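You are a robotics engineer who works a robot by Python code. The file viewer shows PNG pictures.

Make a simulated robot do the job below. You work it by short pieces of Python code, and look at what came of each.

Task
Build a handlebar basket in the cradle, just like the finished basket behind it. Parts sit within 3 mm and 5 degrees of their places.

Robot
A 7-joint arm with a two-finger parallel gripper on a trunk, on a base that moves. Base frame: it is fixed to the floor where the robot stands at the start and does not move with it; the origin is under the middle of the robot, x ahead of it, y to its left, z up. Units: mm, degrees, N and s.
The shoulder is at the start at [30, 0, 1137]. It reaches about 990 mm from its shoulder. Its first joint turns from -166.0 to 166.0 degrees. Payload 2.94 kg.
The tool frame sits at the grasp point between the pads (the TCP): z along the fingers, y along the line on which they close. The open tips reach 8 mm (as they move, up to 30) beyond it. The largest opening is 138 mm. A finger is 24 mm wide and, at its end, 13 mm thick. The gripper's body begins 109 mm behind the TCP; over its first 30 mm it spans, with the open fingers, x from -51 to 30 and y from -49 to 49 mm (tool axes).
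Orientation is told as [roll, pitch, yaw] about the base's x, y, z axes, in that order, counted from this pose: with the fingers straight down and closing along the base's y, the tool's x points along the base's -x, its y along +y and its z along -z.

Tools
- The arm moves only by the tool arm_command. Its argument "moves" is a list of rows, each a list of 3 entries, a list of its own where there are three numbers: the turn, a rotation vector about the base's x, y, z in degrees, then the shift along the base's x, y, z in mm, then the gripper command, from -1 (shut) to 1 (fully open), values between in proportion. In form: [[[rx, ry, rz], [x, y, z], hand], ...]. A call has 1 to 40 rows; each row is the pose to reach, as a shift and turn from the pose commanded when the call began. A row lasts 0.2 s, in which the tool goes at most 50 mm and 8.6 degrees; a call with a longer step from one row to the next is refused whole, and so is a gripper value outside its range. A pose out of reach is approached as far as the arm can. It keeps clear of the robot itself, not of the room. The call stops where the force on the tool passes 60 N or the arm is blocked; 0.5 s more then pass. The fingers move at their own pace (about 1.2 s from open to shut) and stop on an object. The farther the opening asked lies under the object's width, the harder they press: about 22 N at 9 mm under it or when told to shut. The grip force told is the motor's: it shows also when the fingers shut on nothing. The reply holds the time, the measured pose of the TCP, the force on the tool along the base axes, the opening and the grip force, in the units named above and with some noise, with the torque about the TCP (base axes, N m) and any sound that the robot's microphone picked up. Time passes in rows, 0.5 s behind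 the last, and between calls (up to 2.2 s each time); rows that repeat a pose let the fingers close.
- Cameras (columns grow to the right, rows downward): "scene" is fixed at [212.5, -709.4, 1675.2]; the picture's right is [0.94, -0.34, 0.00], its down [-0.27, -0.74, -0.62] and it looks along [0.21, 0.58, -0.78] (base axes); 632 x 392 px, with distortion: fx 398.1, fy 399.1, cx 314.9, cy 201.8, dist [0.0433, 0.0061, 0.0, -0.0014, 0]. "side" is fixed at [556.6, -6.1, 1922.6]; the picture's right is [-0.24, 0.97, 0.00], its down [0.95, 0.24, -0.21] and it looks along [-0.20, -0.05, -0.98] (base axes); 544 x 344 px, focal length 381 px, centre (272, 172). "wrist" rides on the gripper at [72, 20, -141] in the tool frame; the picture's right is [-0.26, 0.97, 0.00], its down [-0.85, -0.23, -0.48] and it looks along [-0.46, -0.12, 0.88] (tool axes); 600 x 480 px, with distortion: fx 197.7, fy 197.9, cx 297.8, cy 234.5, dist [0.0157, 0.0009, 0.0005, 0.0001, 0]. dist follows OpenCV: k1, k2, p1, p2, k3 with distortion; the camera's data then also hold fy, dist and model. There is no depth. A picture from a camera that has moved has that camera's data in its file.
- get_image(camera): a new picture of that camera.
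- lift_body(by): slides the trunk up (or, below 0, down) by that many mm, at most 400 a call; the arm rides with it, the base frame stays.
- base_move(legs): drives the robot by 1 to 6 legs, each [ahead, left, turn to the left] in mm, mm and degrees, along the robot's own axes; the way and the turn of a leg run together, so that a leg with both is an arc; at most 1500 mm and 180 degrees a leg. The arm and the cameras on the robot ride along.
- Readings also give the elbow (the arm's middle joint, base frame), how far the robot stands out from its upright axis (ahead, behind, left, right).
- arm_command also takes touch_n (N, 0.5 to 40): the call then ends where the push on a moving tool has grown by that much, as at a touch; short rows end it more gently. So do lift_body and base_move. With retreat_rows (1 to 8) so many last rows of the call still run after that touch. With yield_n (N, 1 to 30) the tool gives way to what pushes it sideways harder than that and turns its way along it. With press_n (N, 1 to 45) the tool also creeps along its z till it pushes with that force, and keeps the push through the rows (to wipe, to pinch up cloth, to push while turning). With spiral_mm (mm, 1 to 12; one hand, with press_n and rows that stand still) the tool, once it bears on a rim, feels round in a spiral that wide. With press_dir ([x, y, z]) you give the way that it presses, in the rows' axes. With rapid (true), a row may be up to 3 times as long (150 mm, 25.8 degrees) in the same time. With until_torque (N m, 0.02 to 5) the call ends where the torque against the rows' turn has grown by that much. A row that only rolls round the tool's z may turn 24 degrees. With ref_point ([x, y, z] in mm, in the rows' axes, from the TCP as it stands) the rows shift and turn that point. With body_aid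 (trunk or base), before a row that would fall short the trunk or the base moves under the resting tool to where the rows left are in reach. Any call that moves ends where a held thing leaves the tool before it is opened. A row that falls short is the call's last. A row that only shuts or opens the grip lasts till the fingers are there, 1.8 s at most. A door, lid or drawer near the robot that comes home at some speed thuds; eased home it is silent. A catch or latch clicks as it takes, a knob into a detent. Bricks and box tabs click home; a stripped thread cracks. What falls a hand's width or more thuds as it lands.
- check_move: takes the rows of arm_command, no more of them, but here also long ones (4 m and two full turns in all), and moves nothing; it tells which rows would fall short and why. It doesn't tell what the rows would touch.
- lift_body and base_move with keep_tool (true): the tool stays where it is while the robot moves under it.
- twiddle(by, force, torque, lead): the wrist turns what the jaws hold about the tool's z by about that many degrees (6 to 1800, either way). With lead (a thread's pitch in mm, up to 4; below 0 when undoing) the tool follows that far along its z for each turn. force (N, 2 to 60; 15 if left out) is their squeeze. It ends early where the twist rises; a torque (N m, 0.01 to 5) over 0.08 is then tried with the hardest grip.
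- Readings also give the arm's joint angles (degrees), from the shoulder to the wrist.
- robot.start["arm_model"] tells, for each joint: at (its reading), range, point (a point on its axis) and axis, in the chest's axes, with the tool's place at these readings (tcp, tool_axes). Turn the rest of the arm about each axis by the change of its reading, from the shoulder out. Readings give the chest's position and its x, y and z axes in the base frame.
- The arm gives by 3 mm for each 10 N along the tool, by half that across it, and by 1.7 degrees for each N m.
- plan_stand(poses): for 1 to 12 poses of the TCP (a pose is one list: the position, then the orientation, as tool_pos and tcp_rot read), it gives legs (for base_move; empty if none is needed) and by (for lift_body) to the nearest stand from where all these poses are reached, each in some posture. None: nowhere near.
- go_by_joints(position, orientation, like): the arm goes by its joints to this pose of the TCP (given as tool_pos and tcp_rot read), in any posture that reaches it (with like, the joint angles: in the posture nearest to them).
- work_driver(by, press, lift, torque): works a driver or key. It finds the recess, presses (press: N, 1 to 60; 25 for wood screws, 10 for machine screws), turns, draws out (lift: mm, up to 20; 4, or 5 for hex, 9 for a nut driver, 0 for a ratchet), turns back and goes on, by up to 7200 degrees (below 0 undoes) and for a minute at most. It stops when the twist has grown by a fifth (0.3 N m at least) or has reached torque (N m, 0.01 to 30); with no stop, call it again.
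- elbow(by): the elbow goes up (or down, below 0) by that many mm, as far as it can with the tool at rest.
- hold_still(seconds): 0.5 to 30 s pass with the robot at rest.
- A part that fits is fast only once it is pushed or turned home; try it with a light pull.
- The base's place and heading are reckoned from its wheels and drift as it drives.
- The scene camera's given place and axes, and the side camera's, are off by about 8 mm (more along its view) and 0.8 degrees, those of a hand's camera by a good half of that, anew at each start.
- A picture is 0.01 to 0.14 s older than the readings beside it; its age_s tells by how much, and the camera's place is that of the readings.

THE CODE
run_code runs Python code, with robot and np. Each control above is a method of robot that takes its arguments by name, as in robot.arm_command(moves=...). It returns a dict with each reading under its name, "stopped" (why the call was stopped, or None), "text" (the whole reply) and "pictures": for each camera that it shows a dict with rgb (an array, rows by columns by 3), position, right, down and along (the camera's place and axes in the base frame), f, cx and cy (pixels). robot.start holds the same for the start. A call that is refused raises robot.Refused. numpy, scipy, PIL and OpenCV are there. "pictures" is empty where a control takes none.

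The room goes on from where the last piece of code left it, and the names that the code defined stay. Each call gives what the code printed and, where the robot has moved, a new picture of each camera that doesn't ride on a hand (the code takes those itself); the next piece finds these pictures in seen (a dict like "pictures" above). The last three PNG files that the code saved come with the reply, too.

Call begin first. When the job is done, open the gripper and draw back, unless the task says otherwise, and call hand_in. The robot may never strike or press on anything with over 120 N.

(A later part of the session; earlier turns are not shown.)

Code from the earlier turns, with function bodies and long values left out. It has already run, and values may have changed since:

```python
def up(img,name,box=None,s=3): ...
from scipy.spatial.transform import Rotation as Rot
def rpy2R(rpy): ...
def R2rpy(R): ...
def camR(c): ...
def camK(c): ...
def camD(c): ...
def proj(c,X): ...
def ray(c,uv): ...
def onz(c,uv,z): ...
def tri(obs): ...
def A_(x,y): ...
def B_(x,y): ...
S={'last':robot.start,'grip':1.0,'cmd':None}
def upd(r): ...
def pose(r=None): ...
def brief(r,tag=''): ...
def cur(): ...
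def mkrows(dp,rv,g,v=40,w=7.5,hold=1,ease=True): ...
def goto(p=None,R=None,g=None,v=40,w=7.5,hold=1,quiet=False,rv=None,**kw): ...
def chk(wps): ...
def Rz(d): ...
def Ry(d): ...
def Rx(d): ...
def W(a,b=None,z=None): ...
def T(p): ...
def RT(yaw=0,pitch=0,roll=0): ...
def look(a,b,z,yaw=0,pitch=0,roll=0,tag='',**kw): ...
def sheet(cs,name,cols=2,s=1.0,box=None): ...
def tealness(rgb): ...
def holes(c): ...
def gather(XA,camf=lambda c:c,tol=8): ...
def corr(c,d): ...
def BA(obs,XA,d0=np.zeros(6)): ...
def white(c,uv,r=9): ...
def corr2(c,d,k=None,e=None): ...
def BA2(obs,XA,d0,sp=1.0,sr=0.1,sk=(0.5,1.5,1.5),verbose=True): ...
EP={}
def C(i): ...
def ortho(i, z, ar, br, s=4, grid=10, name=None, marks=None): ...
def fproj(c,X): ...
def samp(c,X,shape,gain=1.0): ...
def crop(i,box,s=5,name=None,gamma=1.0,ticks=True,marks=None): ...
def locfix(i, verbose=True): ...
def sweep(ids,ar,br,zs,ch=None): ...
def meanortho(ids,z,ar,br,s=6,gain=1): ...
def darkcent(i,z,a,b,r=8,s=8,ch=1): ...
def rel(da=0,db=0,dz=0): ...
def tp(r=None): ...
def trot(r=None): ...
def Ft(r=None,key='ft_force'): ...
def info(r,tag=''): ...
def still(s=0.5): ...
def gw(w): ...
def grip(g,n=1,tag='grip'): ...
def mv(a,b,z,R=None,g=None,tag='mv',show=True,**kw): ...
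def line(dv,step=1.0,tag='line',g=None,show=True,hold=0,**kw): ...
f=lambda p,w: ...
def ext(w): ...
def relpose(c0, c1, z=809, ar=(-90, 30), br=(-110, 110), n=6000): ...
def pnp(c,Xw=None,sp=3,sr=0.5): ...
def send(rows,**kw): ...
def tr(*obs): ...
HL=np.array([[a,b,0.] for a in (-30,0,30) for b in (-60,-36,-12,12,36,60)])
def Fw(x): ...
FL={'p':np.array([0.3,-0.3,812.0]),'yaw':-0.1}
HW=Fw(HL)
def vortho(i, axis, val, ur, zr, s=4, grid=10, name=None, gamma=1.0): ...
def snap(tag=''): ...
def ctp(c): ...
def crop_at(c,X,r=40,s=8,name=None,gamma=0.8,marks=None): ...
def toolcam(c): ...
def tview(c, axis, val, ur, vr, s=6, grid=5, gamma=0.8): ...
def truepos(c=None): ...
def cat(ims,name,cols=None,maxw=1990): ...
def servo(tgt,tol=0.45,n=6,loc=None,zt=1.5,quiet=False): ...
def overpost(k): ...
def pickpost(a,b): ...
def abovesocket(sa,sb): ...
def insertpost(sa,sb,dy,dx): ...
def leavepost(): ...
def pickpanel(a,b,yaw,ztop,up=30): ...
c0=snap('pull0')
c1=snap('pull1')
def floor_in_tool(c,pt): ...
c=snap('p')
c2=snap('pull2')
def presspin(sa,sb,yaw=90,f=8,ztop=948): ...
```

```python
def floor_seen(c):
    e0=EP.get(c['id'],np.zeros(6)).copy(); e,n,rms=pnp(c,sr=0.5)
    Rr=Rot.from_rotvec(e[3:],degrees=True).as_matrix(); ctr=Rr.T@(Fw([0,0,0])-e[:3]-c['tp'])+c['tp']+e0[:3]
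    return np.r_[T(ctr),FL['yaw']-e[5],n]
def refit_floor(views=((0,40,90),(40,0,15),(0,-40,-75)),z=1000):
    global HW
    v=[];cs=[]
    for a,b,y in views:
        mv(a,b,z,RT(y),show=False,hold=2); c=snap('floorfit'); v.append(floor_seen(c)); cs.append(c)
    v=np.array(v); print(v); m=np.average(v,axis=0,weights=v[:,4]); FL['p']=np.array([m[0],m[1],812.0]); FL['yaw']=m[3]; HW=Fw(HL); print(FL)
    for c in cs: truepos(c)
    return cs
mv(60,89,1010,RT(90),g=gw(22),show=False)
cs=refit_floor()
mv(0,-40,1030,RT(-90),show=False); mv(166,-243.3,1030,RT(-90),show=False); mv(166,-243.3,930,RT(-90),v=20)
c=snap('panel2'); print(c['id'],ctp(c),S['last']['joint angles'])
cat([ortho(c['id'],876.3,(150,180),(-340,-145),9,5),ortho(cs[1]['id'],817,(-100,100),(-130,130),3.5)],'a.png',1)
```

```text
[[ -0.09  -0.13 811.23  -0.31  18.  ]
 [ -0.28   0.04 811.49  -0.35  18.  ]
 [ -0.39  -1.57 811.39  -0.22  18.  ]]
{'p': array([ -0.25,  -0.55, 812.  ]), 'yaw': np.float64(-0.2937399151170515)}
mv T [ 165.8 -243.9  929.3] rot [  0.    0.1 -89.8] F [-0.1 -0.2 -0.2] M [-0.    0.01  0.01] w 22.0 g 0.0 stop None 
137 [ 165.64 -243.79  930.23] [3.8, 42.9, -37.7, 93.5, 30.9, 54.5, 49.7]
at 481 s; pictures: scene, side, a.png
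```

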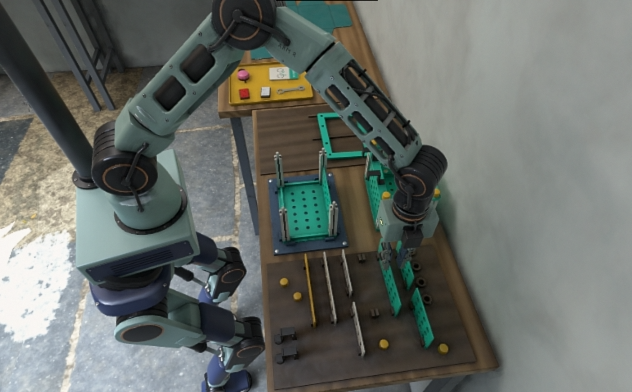

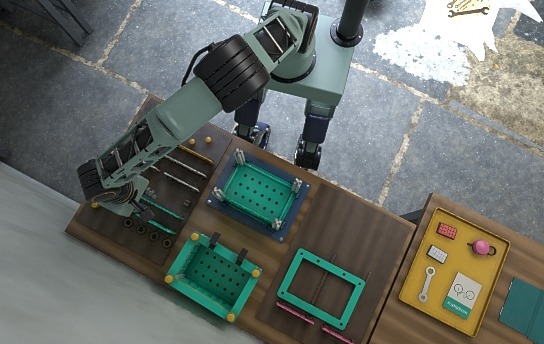

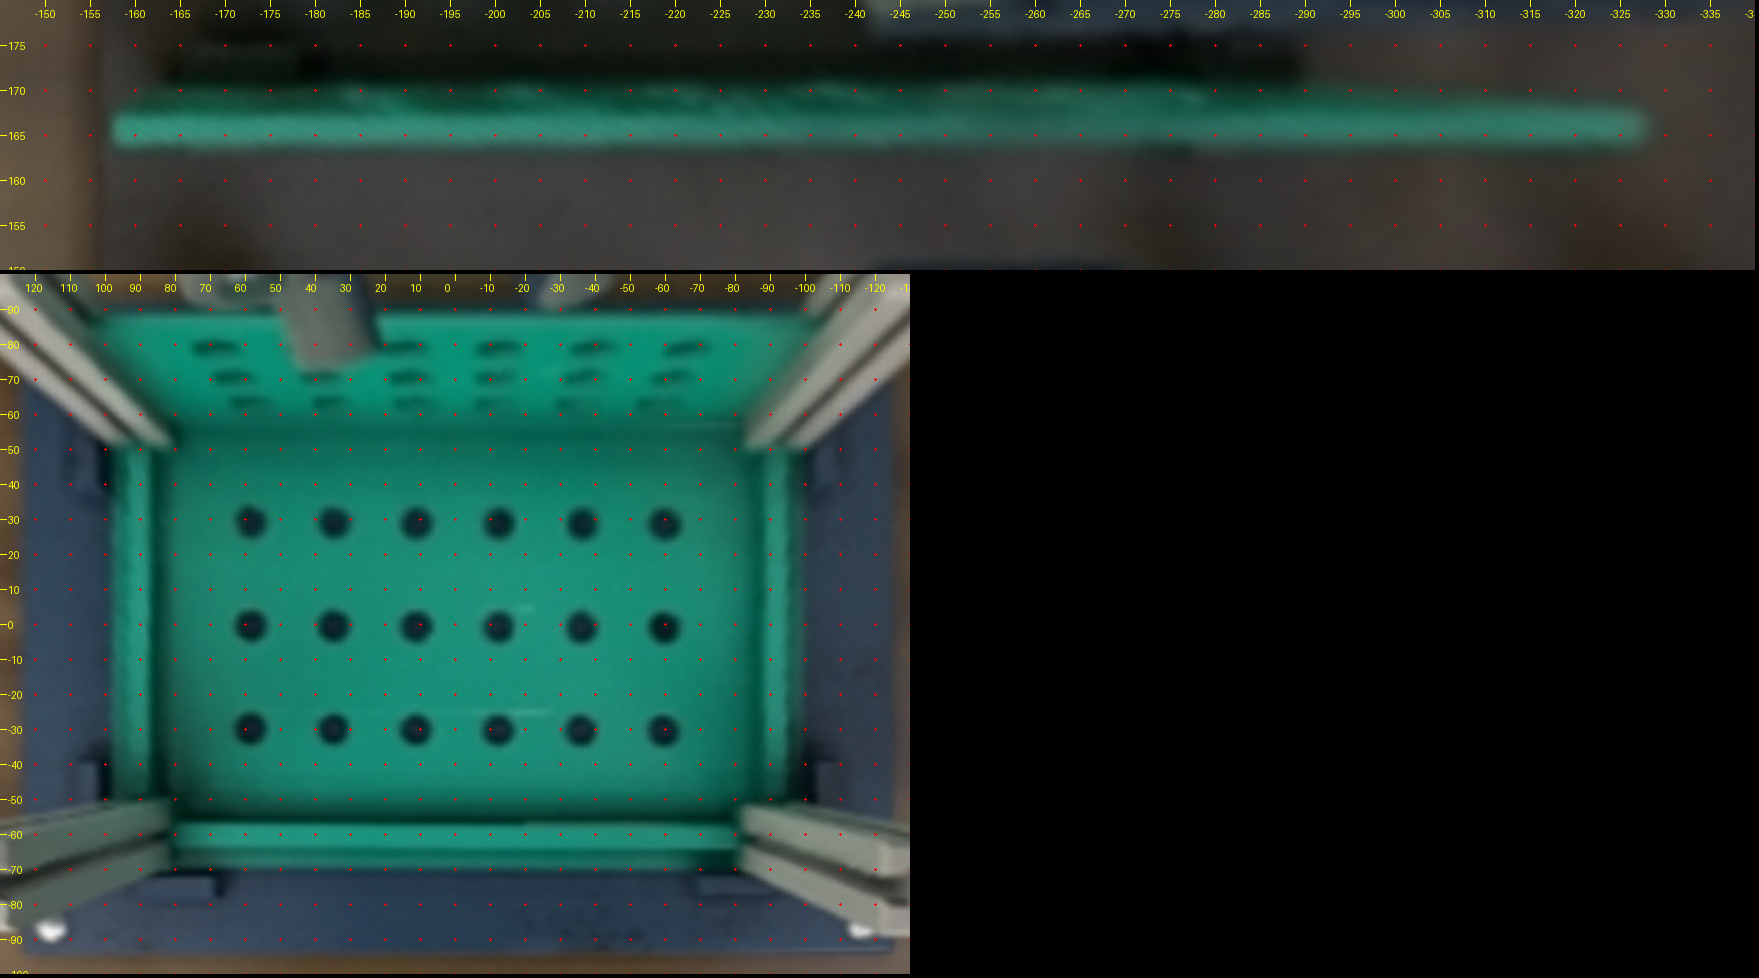

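```python
cs=pickpanel(165.5,-243.0,-90,876.3)
dz=ctp(cs[1])[2]-876.3; print(dz)
tgt=T(Fw([-60,0,0])); YW=-90+FL['yaw']
mv(165.5,-243,1040,RT(-90),v=25,show=False); mv(tgt[0]-0.2,tgt[1],1040,RT(YW),v=25,show=False); mv(tgt[0]-0.2,tgt[1],1024,RT(YW),v=8)
c=snap('p'); print(truepos(c),EP[c['id']],tgt)
cat([tview(c,'z',dz,(-12,12),(-100,100),9).rotate(90,expand=True),tview(cs[2],'z',dz,(-12,12),(-100,100),9).rotate(90,expand=True),ortho(c['id'],950,(-75,-45),(-110,110),9,5)],'a.png',1)
```

```text
mv T [ 164.8 -243.1  878.2] rot [  0.    0.1 -89.8] F [-0.3 -0.2 -0.2] M [0.03 0.01 0.02] w 22.0 g 0.0 stop None 
grip T [ 164.8 -243.1  878.3] rot [  0.    0.1 -89.8] F [-0.  -0.1 -0.1] M [-0.    0.02  0.  ] w 10.2 g 0.4 stop None 
grip T [ 165.  -243.   878.1] rot [  0.1   0.1 -89.8] F [ 0.2  0.  -0.2] M [-0.01 -0.03  0.01] w 3.0 g 19.4 stop None 
grip at [ 165.32 -243.21  878.29]
line T [ 167.  -243.3  908.8] rot [  0.    0.1 -89.8] F [0.2 0.3 0. ] M [-0.05  0.02 -0.02] w 3.0 g 19.1 stop None 
1.988108246435786
mv T [ -58.9   -0.9 1024.3] rot [  0.1  -0.1 -90.4] F [-0.2  0.5 -0.4] M [ 0.   -0.02  0.01] w 3.0 g 18.6 stop None 
(array([ -60.26,   -0.72, 1024.04]), 18, np.float64(0.06)) [ 0.9   0.69  0.66  0.09 -0.05  0.01] [-60.25  -0.25 812.  ]
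at 496 s; pictures: scene, side, a.png
```

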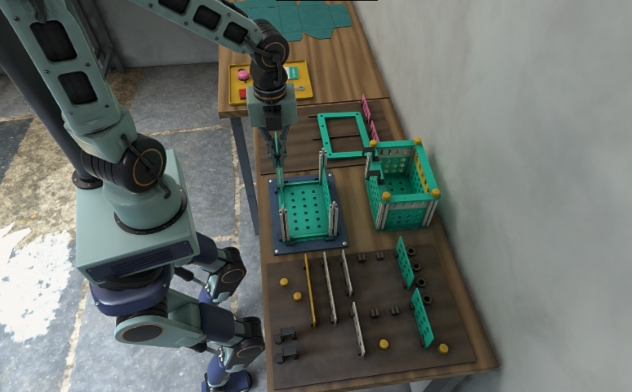

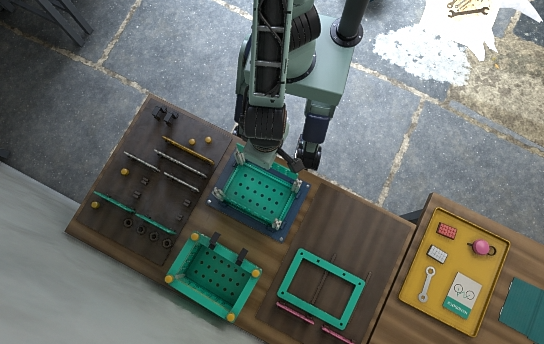

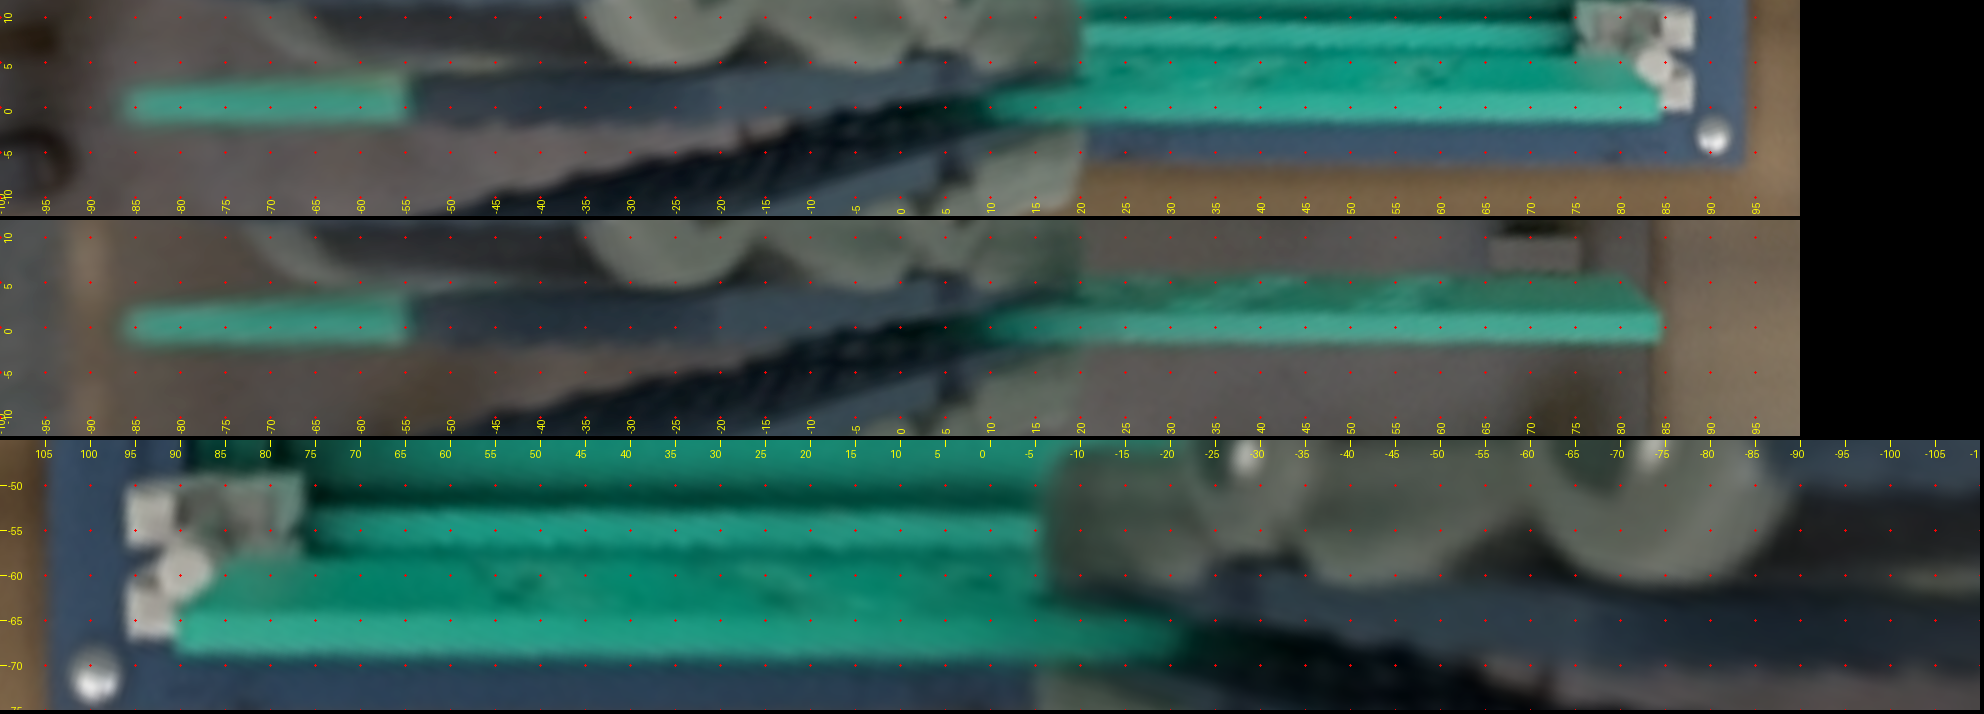

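```python
POPS=[]
def heard(r):
    return [l for l in r['text'].split('\n') if l.startswith('heard')]
def slide(tgt,dz,H,zseat,stages=3):
    # tgt: TCP a,b; panel top dz under TCP, height H; zseat: z of its lower edge when home
    off=dz+H
    servo([tgt[0],tgt[1],953+off],quiet=True); z=tp()[2]
    r=line((0,0,-17),1.0,touch_n=3,tag='pins')
    if r['stopped']: return r
    p=servo([tgt[0],tgt[1],936+off],zt=3,quiet=True); print('   at',p)
    r=line((0,0,921+off-p[2]),0.6,touch_n=3,tag='enter')
    if r['stopped']: return r
    for zb in np.linspace(921,zseat+5,stages+1)[1:]:
        p,n,_=truepos(); e=np.array(tgt)-p[:2] if n>=4 else np.zeros(2); print('   at',p,n,'err',e)
        r=line((0.7*e[0],0.7*e[1],zb+off-p[2]),2.0,touch_n=4,tag='slide')
        if r['stopped']: return r
    r=line((0,0,-11),0.5,touch_n=4,tag='seat'); p=truepos(); print('   seated',p,'lower edge',p[0][2]-off)
    return r
r=slide((-60.1,0.2),dz,70,821)
crop(-1,(150,40,480,330),3,'a.png',0.8)
```

```text
pins T [ -61.1    1.  1006.3] rot [  0.   -0.1 -90.4] F [-0.2  1.  -0.9] M [0.01 0.   0.  ] w 3.0 g 19.5 stop None 
   at [ -60.49    0.1  1007.21]
enter T [-58.7  -0.7 992.3] rot [  0.1  -0.1 -90.4] F [-0.3 -0.5 -0.6] M [0.02 0.01 0.01] w 3.0 g 18.9 stop None 
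   at [-60.29  -0.19 993.21] 18 err [0.19 0.39]
slide T [-60.9   0.8 959.8] rot [  0.1  -0.1 -90.4] F [-0.9  0.6 -0.6] M [-0.01  0.03 -0.01] w 3.0 g 18.5 stop None heard: pop
   at [-60.58  -0.25 960.97] 17 err [0.48 0.45]
slide T [-59.1   0.3 928.4] rot [  0.1  -0.1 -90.4] F [-0.3  0.9 -0.7] M [ 0.    0.   -0.01] w 3.0 g 19.5 stop None 
   at [-60.03   0.24 929.4 ] 16 err [-0.07 -0.04]
slide T [-58.5  -0.  898.3] rot [  0.    0.  -90.3] F [ 0.2 -0.7 -0.1] M [0.   0.   0.03] w 3.0 g 18.9 stop None 
seat T [-59.7  -0.1 892. ] rot [  0.1   0.1 -90.3] F [-0.7  0.8  0.7] M [-0.01 -0.05  0.05] w 3.0 g 19.0 stop stopped in row 15: the force on the tool changed by as much as was asked; the commanded pose now lies on the row's line, as far along as the tool got 
   seated (array([-59.93,   0.27, 892.26]), 12, np.float64(0.05)) lower edge 820.2749493779392
at 520 s; pictures: scene, side, a.png
```

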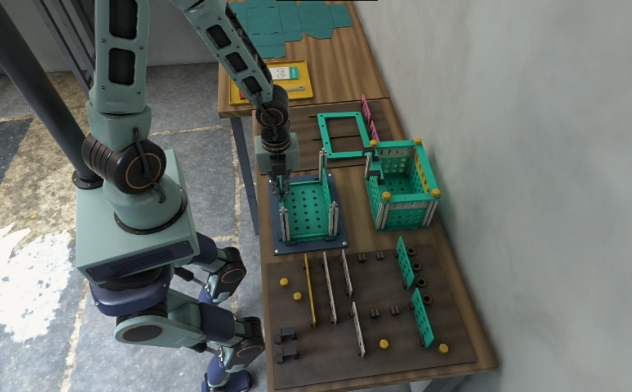

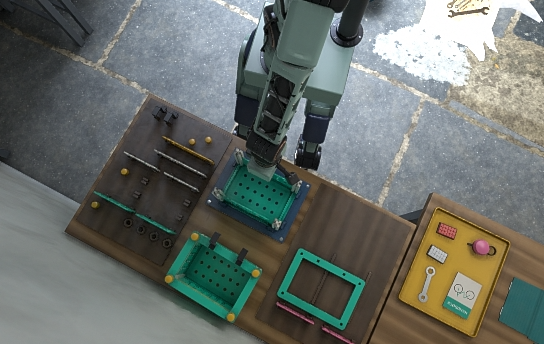

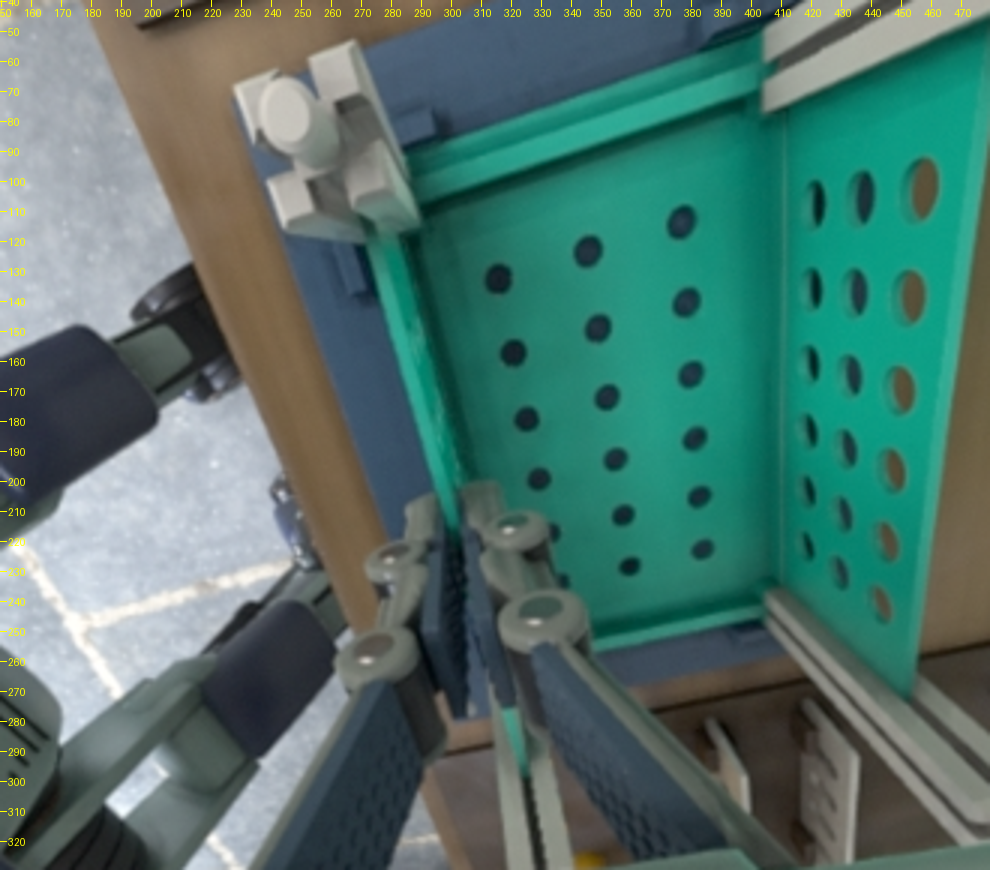

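```python
grip(gw(22),2); line((0,0,60),10,touch_n=5,show=False); mv(-60,0,1005,show=False)
presspin(-60,-90,-90)
mv(-60,-90,1005,show=False); mv(-30,0,1005,RT(0),show=False)
presspin(-60,90,90)
mv(-60,90,1030,g=gw(22),show=False); mv(60,-100,1030,RT(0),show=False); mv(211.5,-213.3,1030,RT(-90),show=False); mv(211.5,-213.3,930,RT(-90),v=20)
c=snap('panel3'); print(c['id'],ctp(c),S['last']['joint angles'])
cat([ortho(c['id'],876.3,(197,227),(-410,-150),7,5)],'a.png',1)
```

```text
grip T [-59.7  -0.1 892. ] rot [  0.1   0.1 -90.3] F [ 0.   0.1 -0.1] M [ 0.04 -0.03  0.01] w 22.1 g 0.1 stop None 
press -60 -90 T [-59.2 -89.7 972.8] rot [ -0.1  -0.3 -89.9] F [0.4 0.5 0.7] M [-0.03 -0.02  0.02] w 0.2 g 15.7 stop stopped in row 19: the force on the tool changed by as much as was asked; the commanded pose now lies on the row's line, as far along as the tool got 
(array([-60.38, -89.91, 973.65]), 14, np.float64(0.06))
press -60 90 T [-60.4  91.  973.1] rot [-0.3  0.2 90. ] F [ 0.1 -0.1  0.1] M [-0.01 -0.    0.  ] w 0.2 g 16.3 stop stopped in row 20: the force on the tool changed by as much as was asked; the commanded pose now lies on the row's line, as far along as the tool got heard: pop
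(array([-59.96,  90.54, 973.53]), 12, np.float64(0.05))
mv T [ 212.5 -215.5  930.4] rot [  0.2   0.  -90.1] F [-0.1 -0.1 -0.2] M [0.02 0.   0.  ] w 21.8 g 0.1 stop None 
152 [ 211.85 -214.18  929.95] [-6.5, 54.0, -52.8, 84.5, 45.6, 64.3, 47.4]
at 560 s; pictures: scene, side, a.png
```

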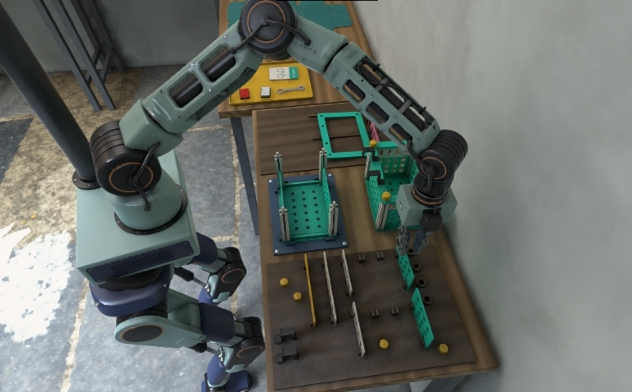

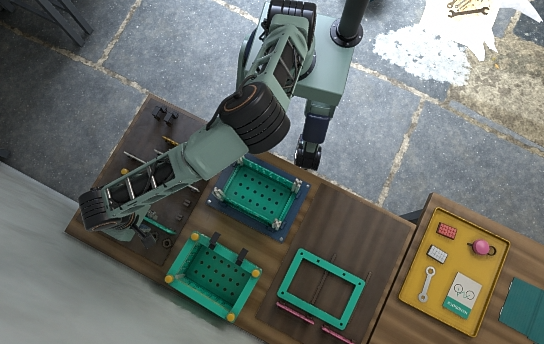

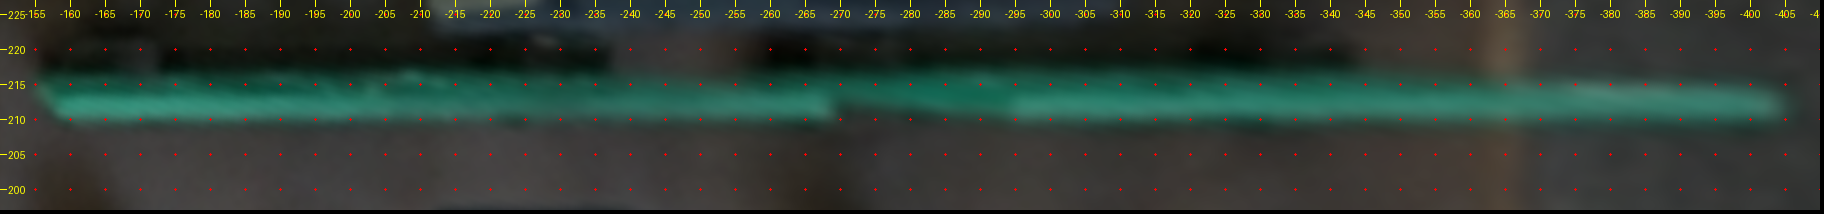

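```python
SOUNDS=[]
def upd(r):
    S['last']=r
    h=[l for l in r['text'].split('\n') if l.startswith('heard')]
    if h: SOUNDS.append((r['t'],h,T(r['tool_pos']).round(0))); print('   SOUND',SOUNDS[-1])
    return r
cs=pickpanel(211.5,-213.4,-90,876.3)
dz=ctp(cs[1])[2]-876.3; print(dz)
tgt=T(Fw([0,-90,0])); YW=0+FL['yaw']
mv(211.5,-213.4,1040,RT(-90),v=25,show=False); mv(60,-200,1040,RT(YW),v=25,w=6,show=False); mv(tgt[0],tgt[1],1040,RT(YW),v=25,show=False); mv(tgt[0],tgt[1],1025,RT(YW),v=8)
c=snap('p'); print(truepos(c),EP[c['id']],tgt,floor_seen(c)); truepos(c)
cat([tview(c,'z',dz,(-12,12),(-70,70),12).rotate(90,expand=True),tview(cs[2],'z',dz,(-12,12),(-70,70),12).rotate(90,expand=True),ortho(c['id'],950,(-75,75),(-105,-75),10,5).rotate(90,expand=True),crop(c,(200,40,460,300),3,None,0.8)],'a.png',1)
```

```text
mv T [ 211.9 -213.4  878.1] rot [  0.2   0.  -90.1] F [ 0.2 -0.7 -0.6] M [ 0.    0.   -0.01] w 21.8 g 0.1 stop None 
grip T [ 212.  -213.5  878.2] rot [ -0.4   0.  -90.1] F [ 0.2 -0.1 -0. ] M [-0.    0.01 -0.03] w 10.1 g 0.1 stop None 
grip T [ 212.1 -213.5  878. ] rot [ -0.3   0.  -90.1] F [ 0.1 -0.2  0.1] M [ 0.04 -0.03  0.  ] w 2.8 g 19.4 stop None 
grip at [ 211.87 -213.16  878.08]
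line T [ 212.4 -213.2  908.2] rot [ -0.3   0.1 -90. ] F [ 0.4  0.4 -0.2] M [-0.    0.02 -0.01] w 2.8 g 18.9 stop None 
1.7827683091217068
mv T [  -0.6  -91.3 1024.9] rot [ 0.2  0.1 -0.3] F [-0.5 -0.1 -0.7] M [0.01 0.   0.01] w 2.8 g 18.6 stop None 
(array([  -0.37,  -91.19, 1024.88]), 17, np.float64(0.08)) [-0.15  0.61  0.47  0.11  0.15  0.21] [ -0.71 -90.55 812.  ] [  0.7   -0.82 811.88  -0.56  17.  ]
at 576 s; pictures: scene, side, a.png
```

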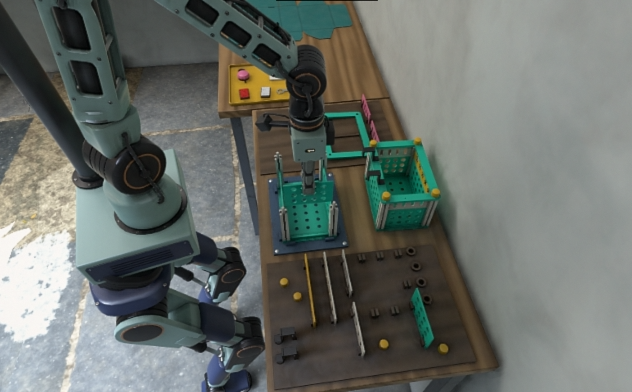

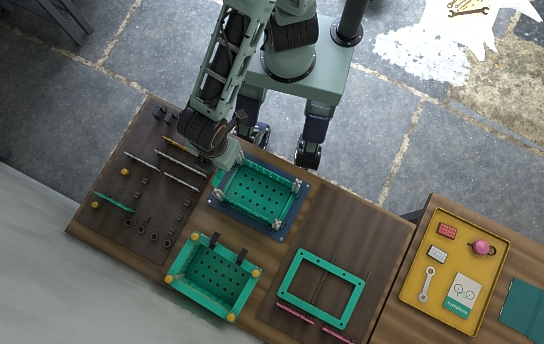

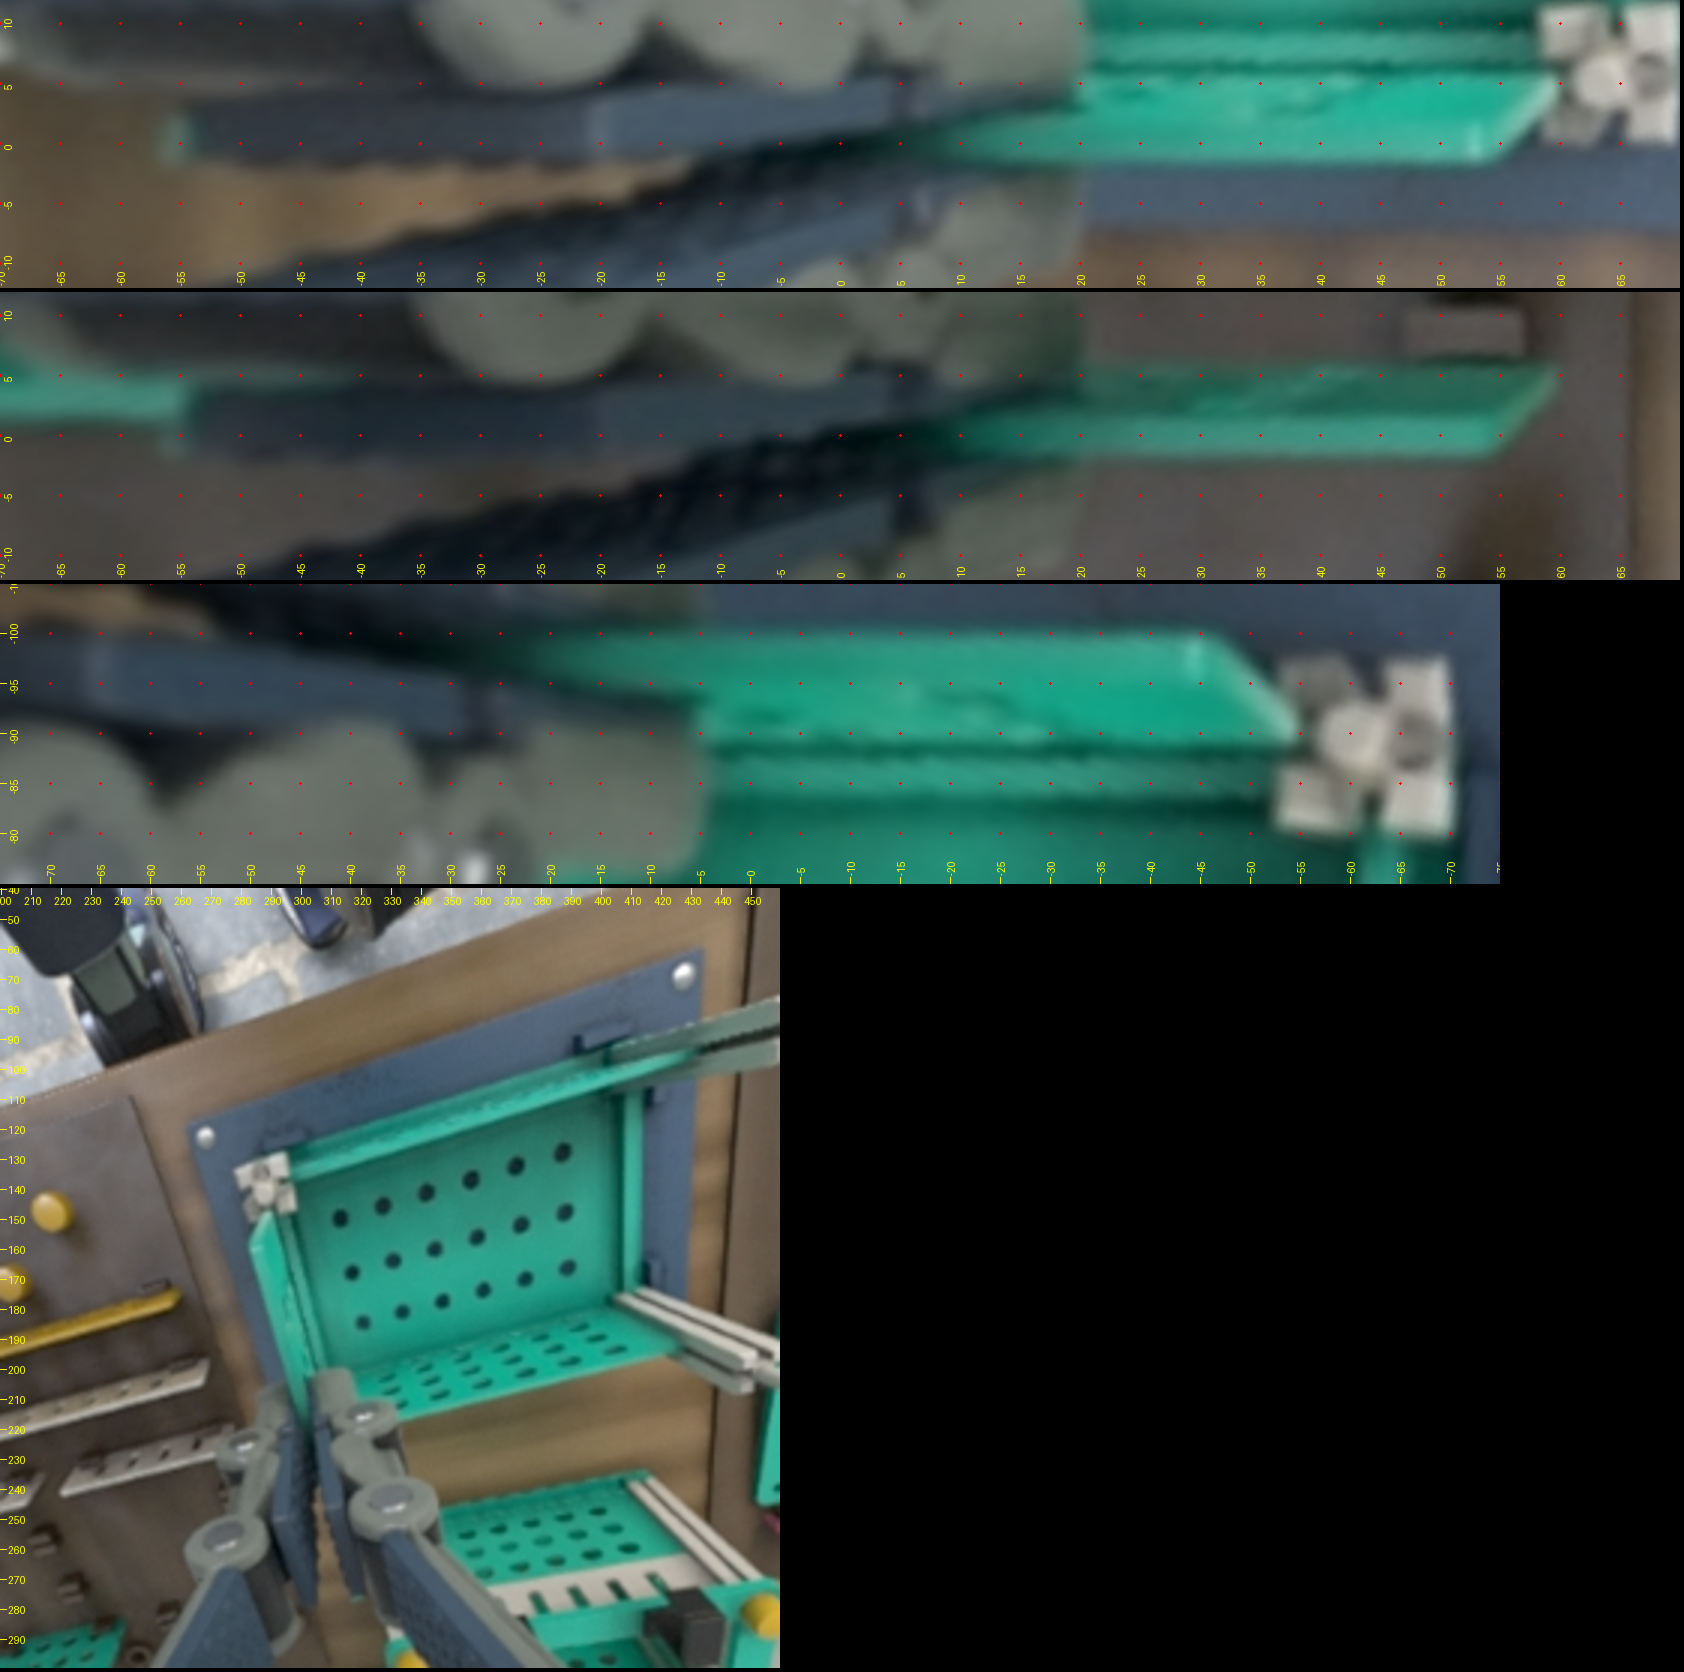

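```python
r=slide((-1.1,-90.6),dz,70,821)
crop(-1,(150,40,480,330),3,'a.png',0.8)
```

```text
pins T [  -1.1  -90.5 1008.3] rot [ 0.3  0.1 -0.3] F [-0.2  0.5  0.9] M [ 0.01 -0.01 -0.01] w 2.8 g 19.1 stop None 
   at [  -1.07  -90.19 1008.11]
   SOUND (586.7, ['heard: snap'], array([  -3.,  -90., 1001.]))
enter T [  -2.5  -90.1 1001. ] rot [ 0.3  0.1 -0.3] F [ 0.3 -0.5  0.7] M [0.02 0.05 0.  ] w 2.8 g 18.9 stop stopped in row 13: the force on the tool changed by as much as was asked; the commanded pose now lies on the row's line, as far along as the tool got heard: snap
at 587 s; pictures: scene, side, a.png
```

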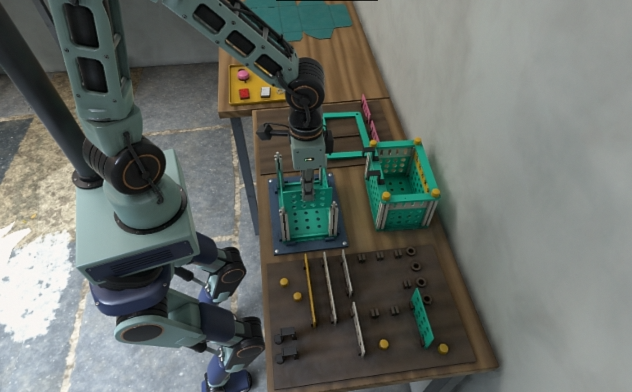

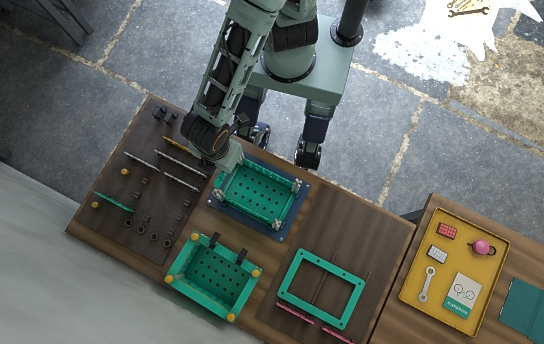

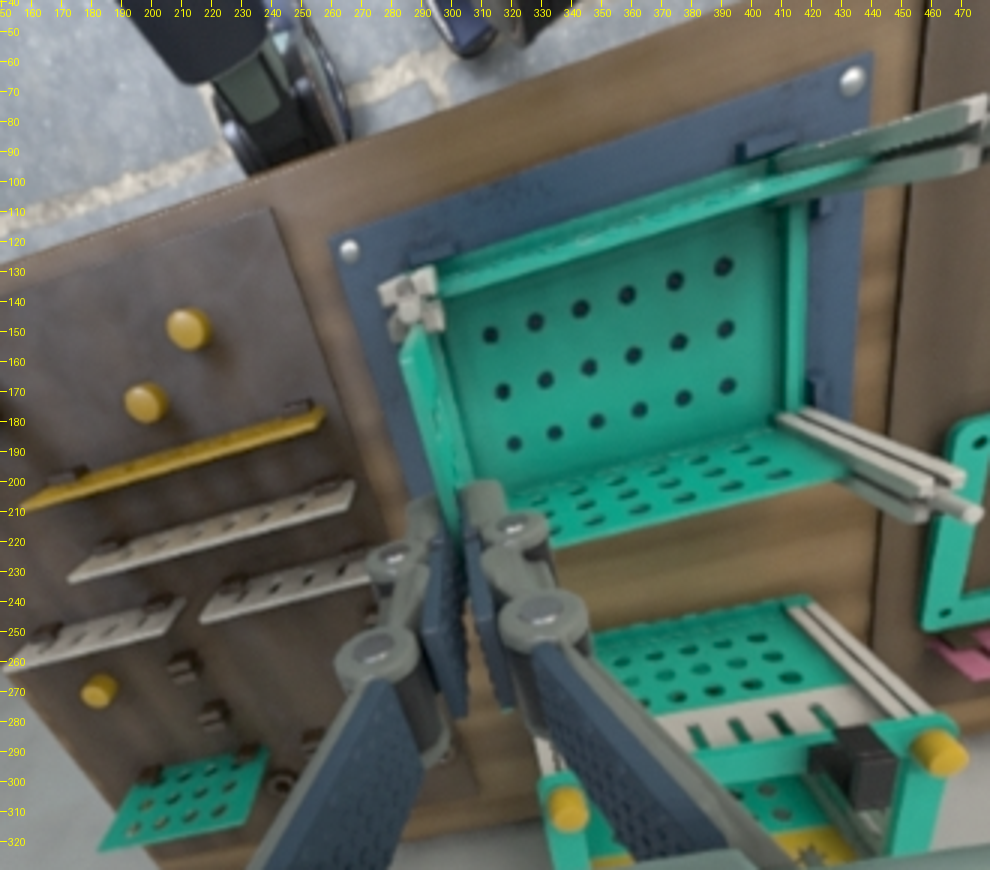

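```python
c=snap('p'); print(truepos(c),EP[c['id']],floor_seen(c)); truepos(c)
cat([tview(c,'z',dz,(-12,12),(-70,70),12).rotate(90,expand=True),ortho(c['id'],931,(-75,-35),(-105,-75),16,5),crop(c,(265,120,315,170),10,None,0.8)],'a.png',1)
r=line((0,0,6),2)
sc=robot.get_image(camera='scene')['pictures']['scene']; crop(sc,(270,170,360,260),10,'b.png')
```

```text
(array([  -2.22,  -90.19, 1001.79]), 12, np.float64(0.06)) [-0.28 -0.72 -0.52  0.05  0.08  0.09] [  0.15  -0.65 811.97  -0.43  12.  ]
line T [  -1.8  -90.5 1007.8] rot [ 0.3  0.1 -0.3] F [0.3 0.2 0.4] M [-0.03  0.   -0.02] w 2.8 g 18.5 stop None
at 588 s; pictures: scene, side, a.png, b.png
```

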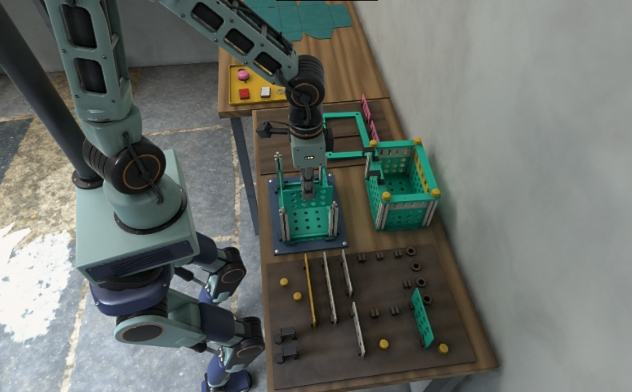

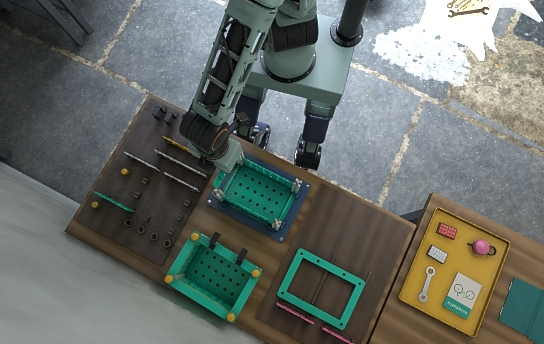

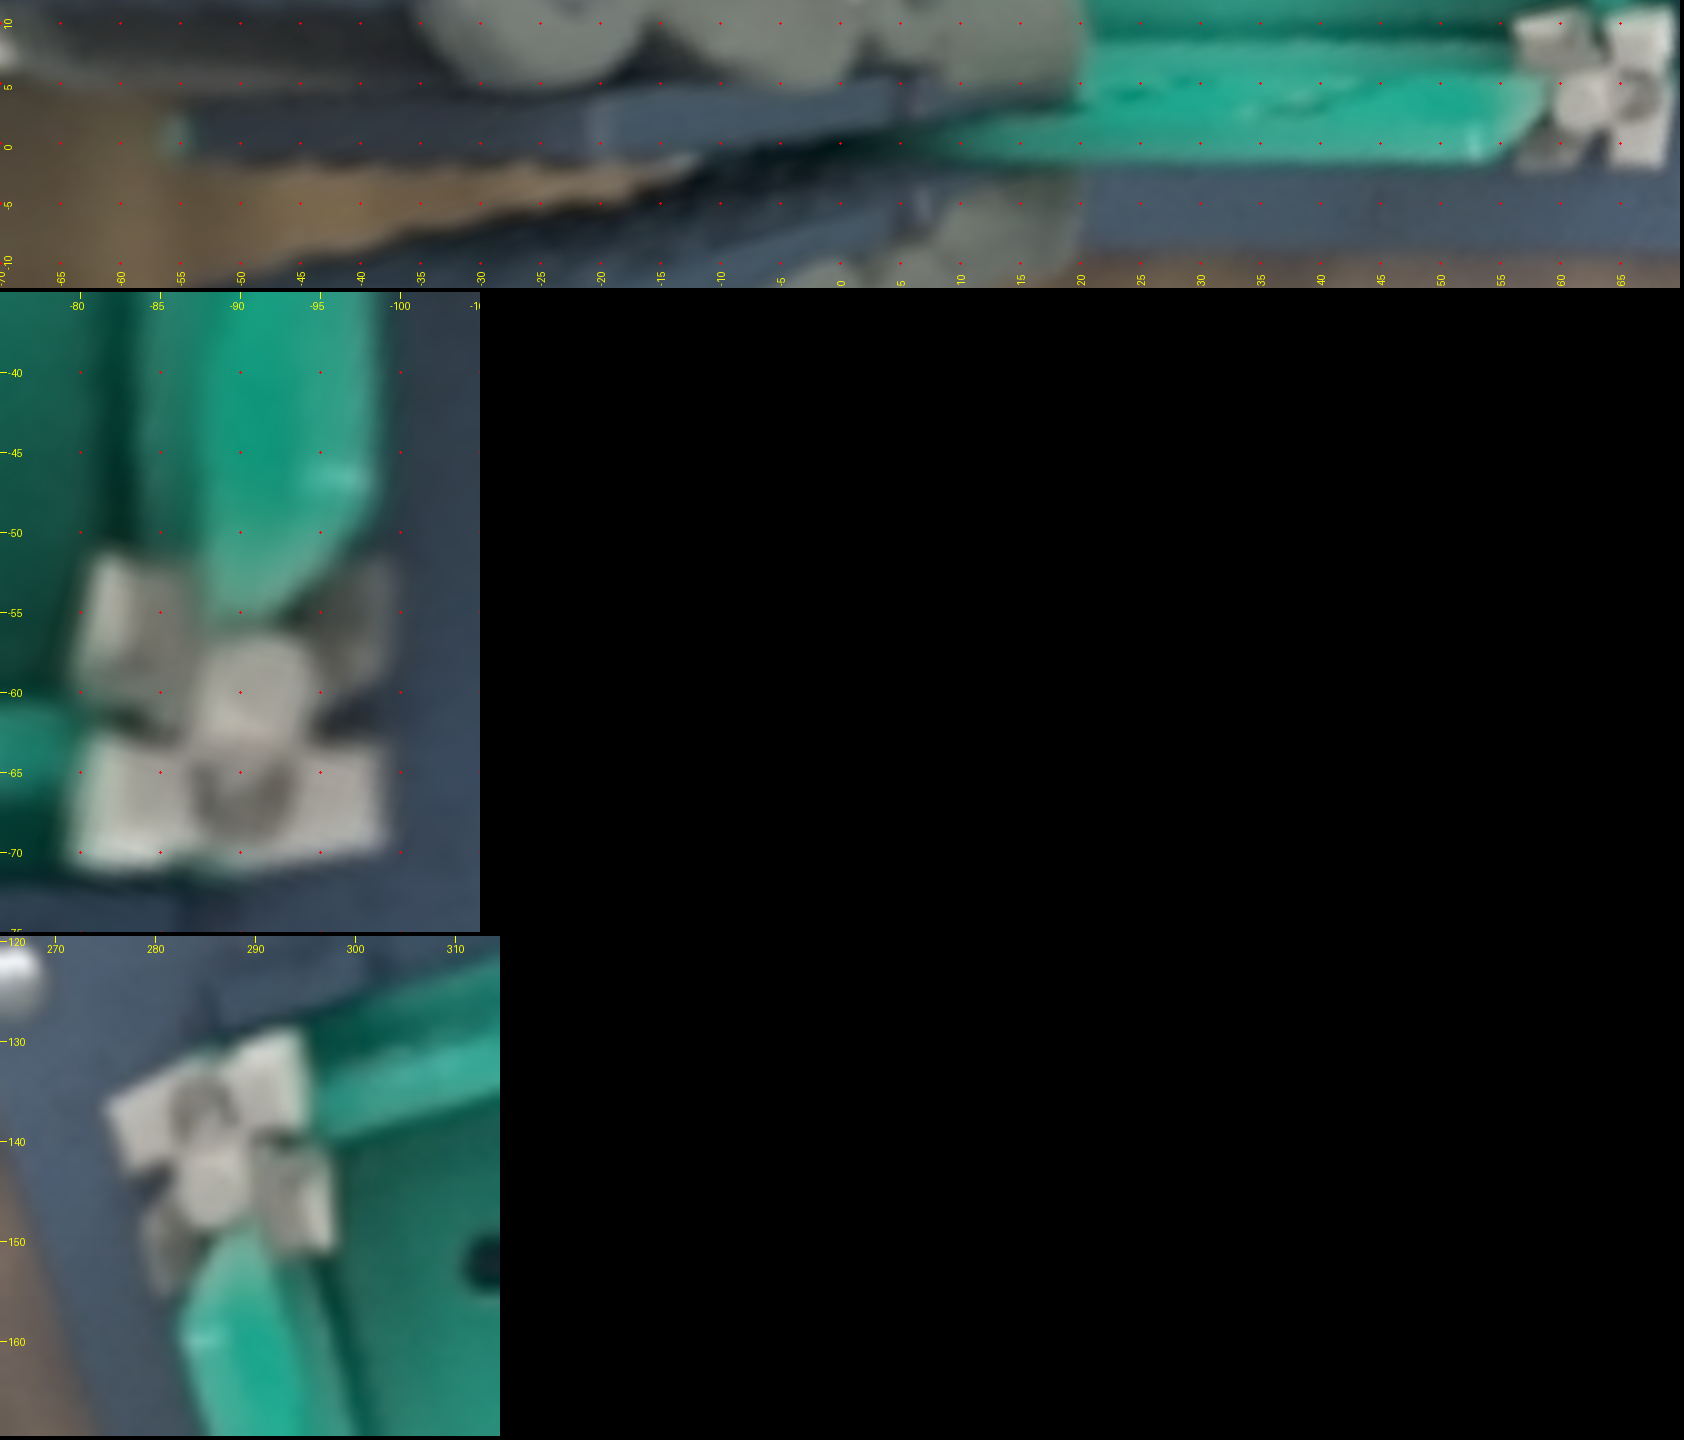

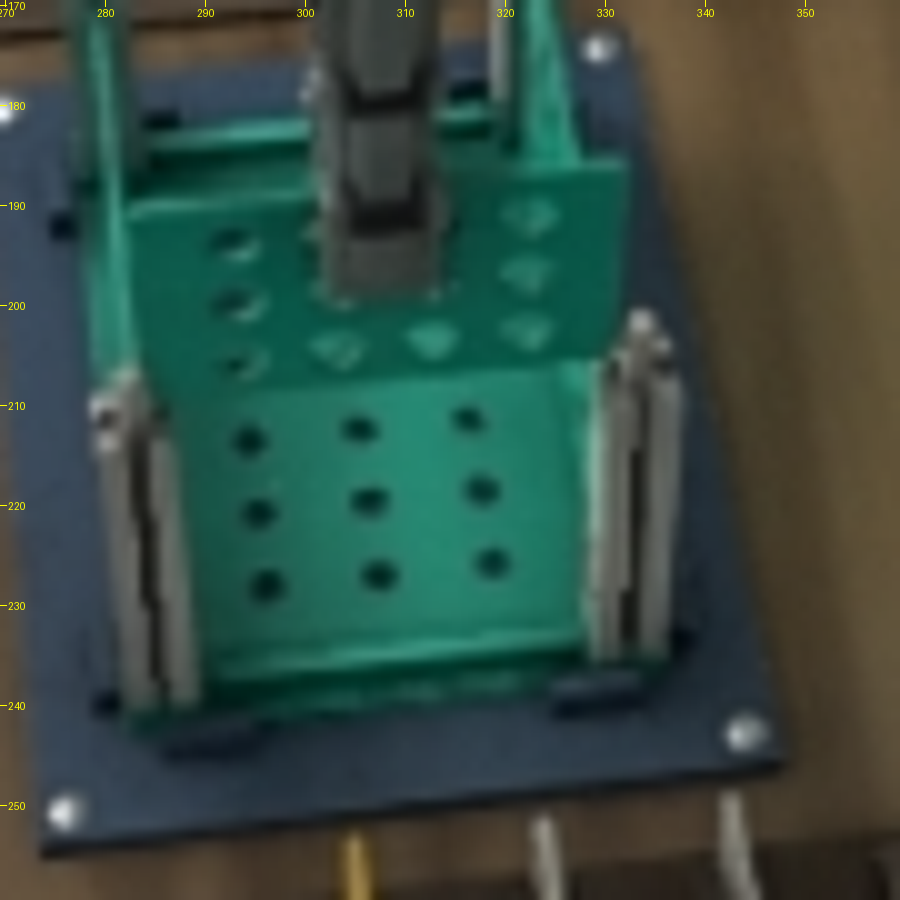

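```python
def enter(tgt,dz,H,zseat,stages=3,tries=3):
    off=dz+H
    for k in range(tries):
        p=servo([tgt[0],tgt[1],933+off],tol=0.35,n=8,zt=1.2,quiet=True); print('   at',p)
        r=line((0,0,924+off-p[2]),0.5,touch_n=2.5,tag='enter')
        if not r['stopped']: break
        print('   blocked at',truepos()); line((0,0,3),1.5,show=False)
    else: return r
    for zb in np.linspace(924,zseat+5,stages+1)[1:]:
        p,n,_=truepos(); e=np.array(tgt)-p[:2] if n>=4 else np.zeros(2); print('   at',p,n,'err',e)
        r=line((0.7*e[0],0.7*e[1],zb+off-p[2]),2.0,touch_n=4,tag='slide')
        if r['stopped']: return r
    r=line((0,0,-11),0.5,touch_n=4,tag='seat'); p=truepos(); print('   seated',p,'lower edge',p[0][2]-off)
    return r
def slide(tgt,dz,H,zseat,stages=3):
    off=dz+H
    servo([tgt[0],tgt[1],953+off],quiet=True)
    r=line((0,0,-18),1.0,touch_n=3,tag='pins')
    if r['stopped']: return r
    return enter(tgt,dz,H,zseat,stages)
r=enter((-1.0,-90.5),dz,70,821)
crop(-1,(150,40,480,330),3,'a.png',0.8)
```

```text
at [  -1.32  -90.35 1004.76]
enter T [ -2.4 -89.1 995.2] rot [ 0.2  0.1 -0.3] F [-0.6  0.4  0. ] M [-0.03  0.    0.01] w 2.8 g 19.3 stop None 
   at [ -1.53 -90.43 995.6 ] 12 err [ 0.53 -0.07]
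   SOUND (598.4, ['heard: pop, pop'], array([ -0., -90., 963.]))
slide T [ -0.3 -89.7 963.1] rot [ 0.3  0.  -0.3] F [ 0.6  1.3 -0.2] M [ 0.   -0.02  0.  ] w 2.8 g 19.1 stop None heard: pop, pop
   at [ -0.48 -90.51 963.91] 12 err [-0.52  0.01]
slide T [  0.3 -89.9 929.6] rot [ 0.2  0.1 -0.3] F [-0.3 -0.1 -0.3] M [-0.06 -0.01 -0.01] w 2.8 g 18.9 stop None 
   at [ -0.6  -90.15 929.37] 12 err [-0.4  -0.35]
slide T [ -2.  -90.1 896.8] rot [ 0.3  0.1 -0.3] F [ 0.7 -0.6 -0.5] M [ 0.04 -0.02  0.  ] w 2.8 g 19.4 stop None 
seat T [ -2.1 -89.4 891.2] rot [ 0.3  0.  -0.3] F [ 0.2 -0.7  0.3] M [ 0.02 -0.05 -0.02] w 2.8 g 19.0 stop stopped in row 15: the force on the tool changed by as much as was asked; the commanded pose now lies on the row's line, as far along as the tool got 
   seated (array([ -1.97, -90.98, 891.64]), 11, np.float64(0.06)) lower edge 819.8554748569188
at 609 s; pictures: scene, side, a.png
```

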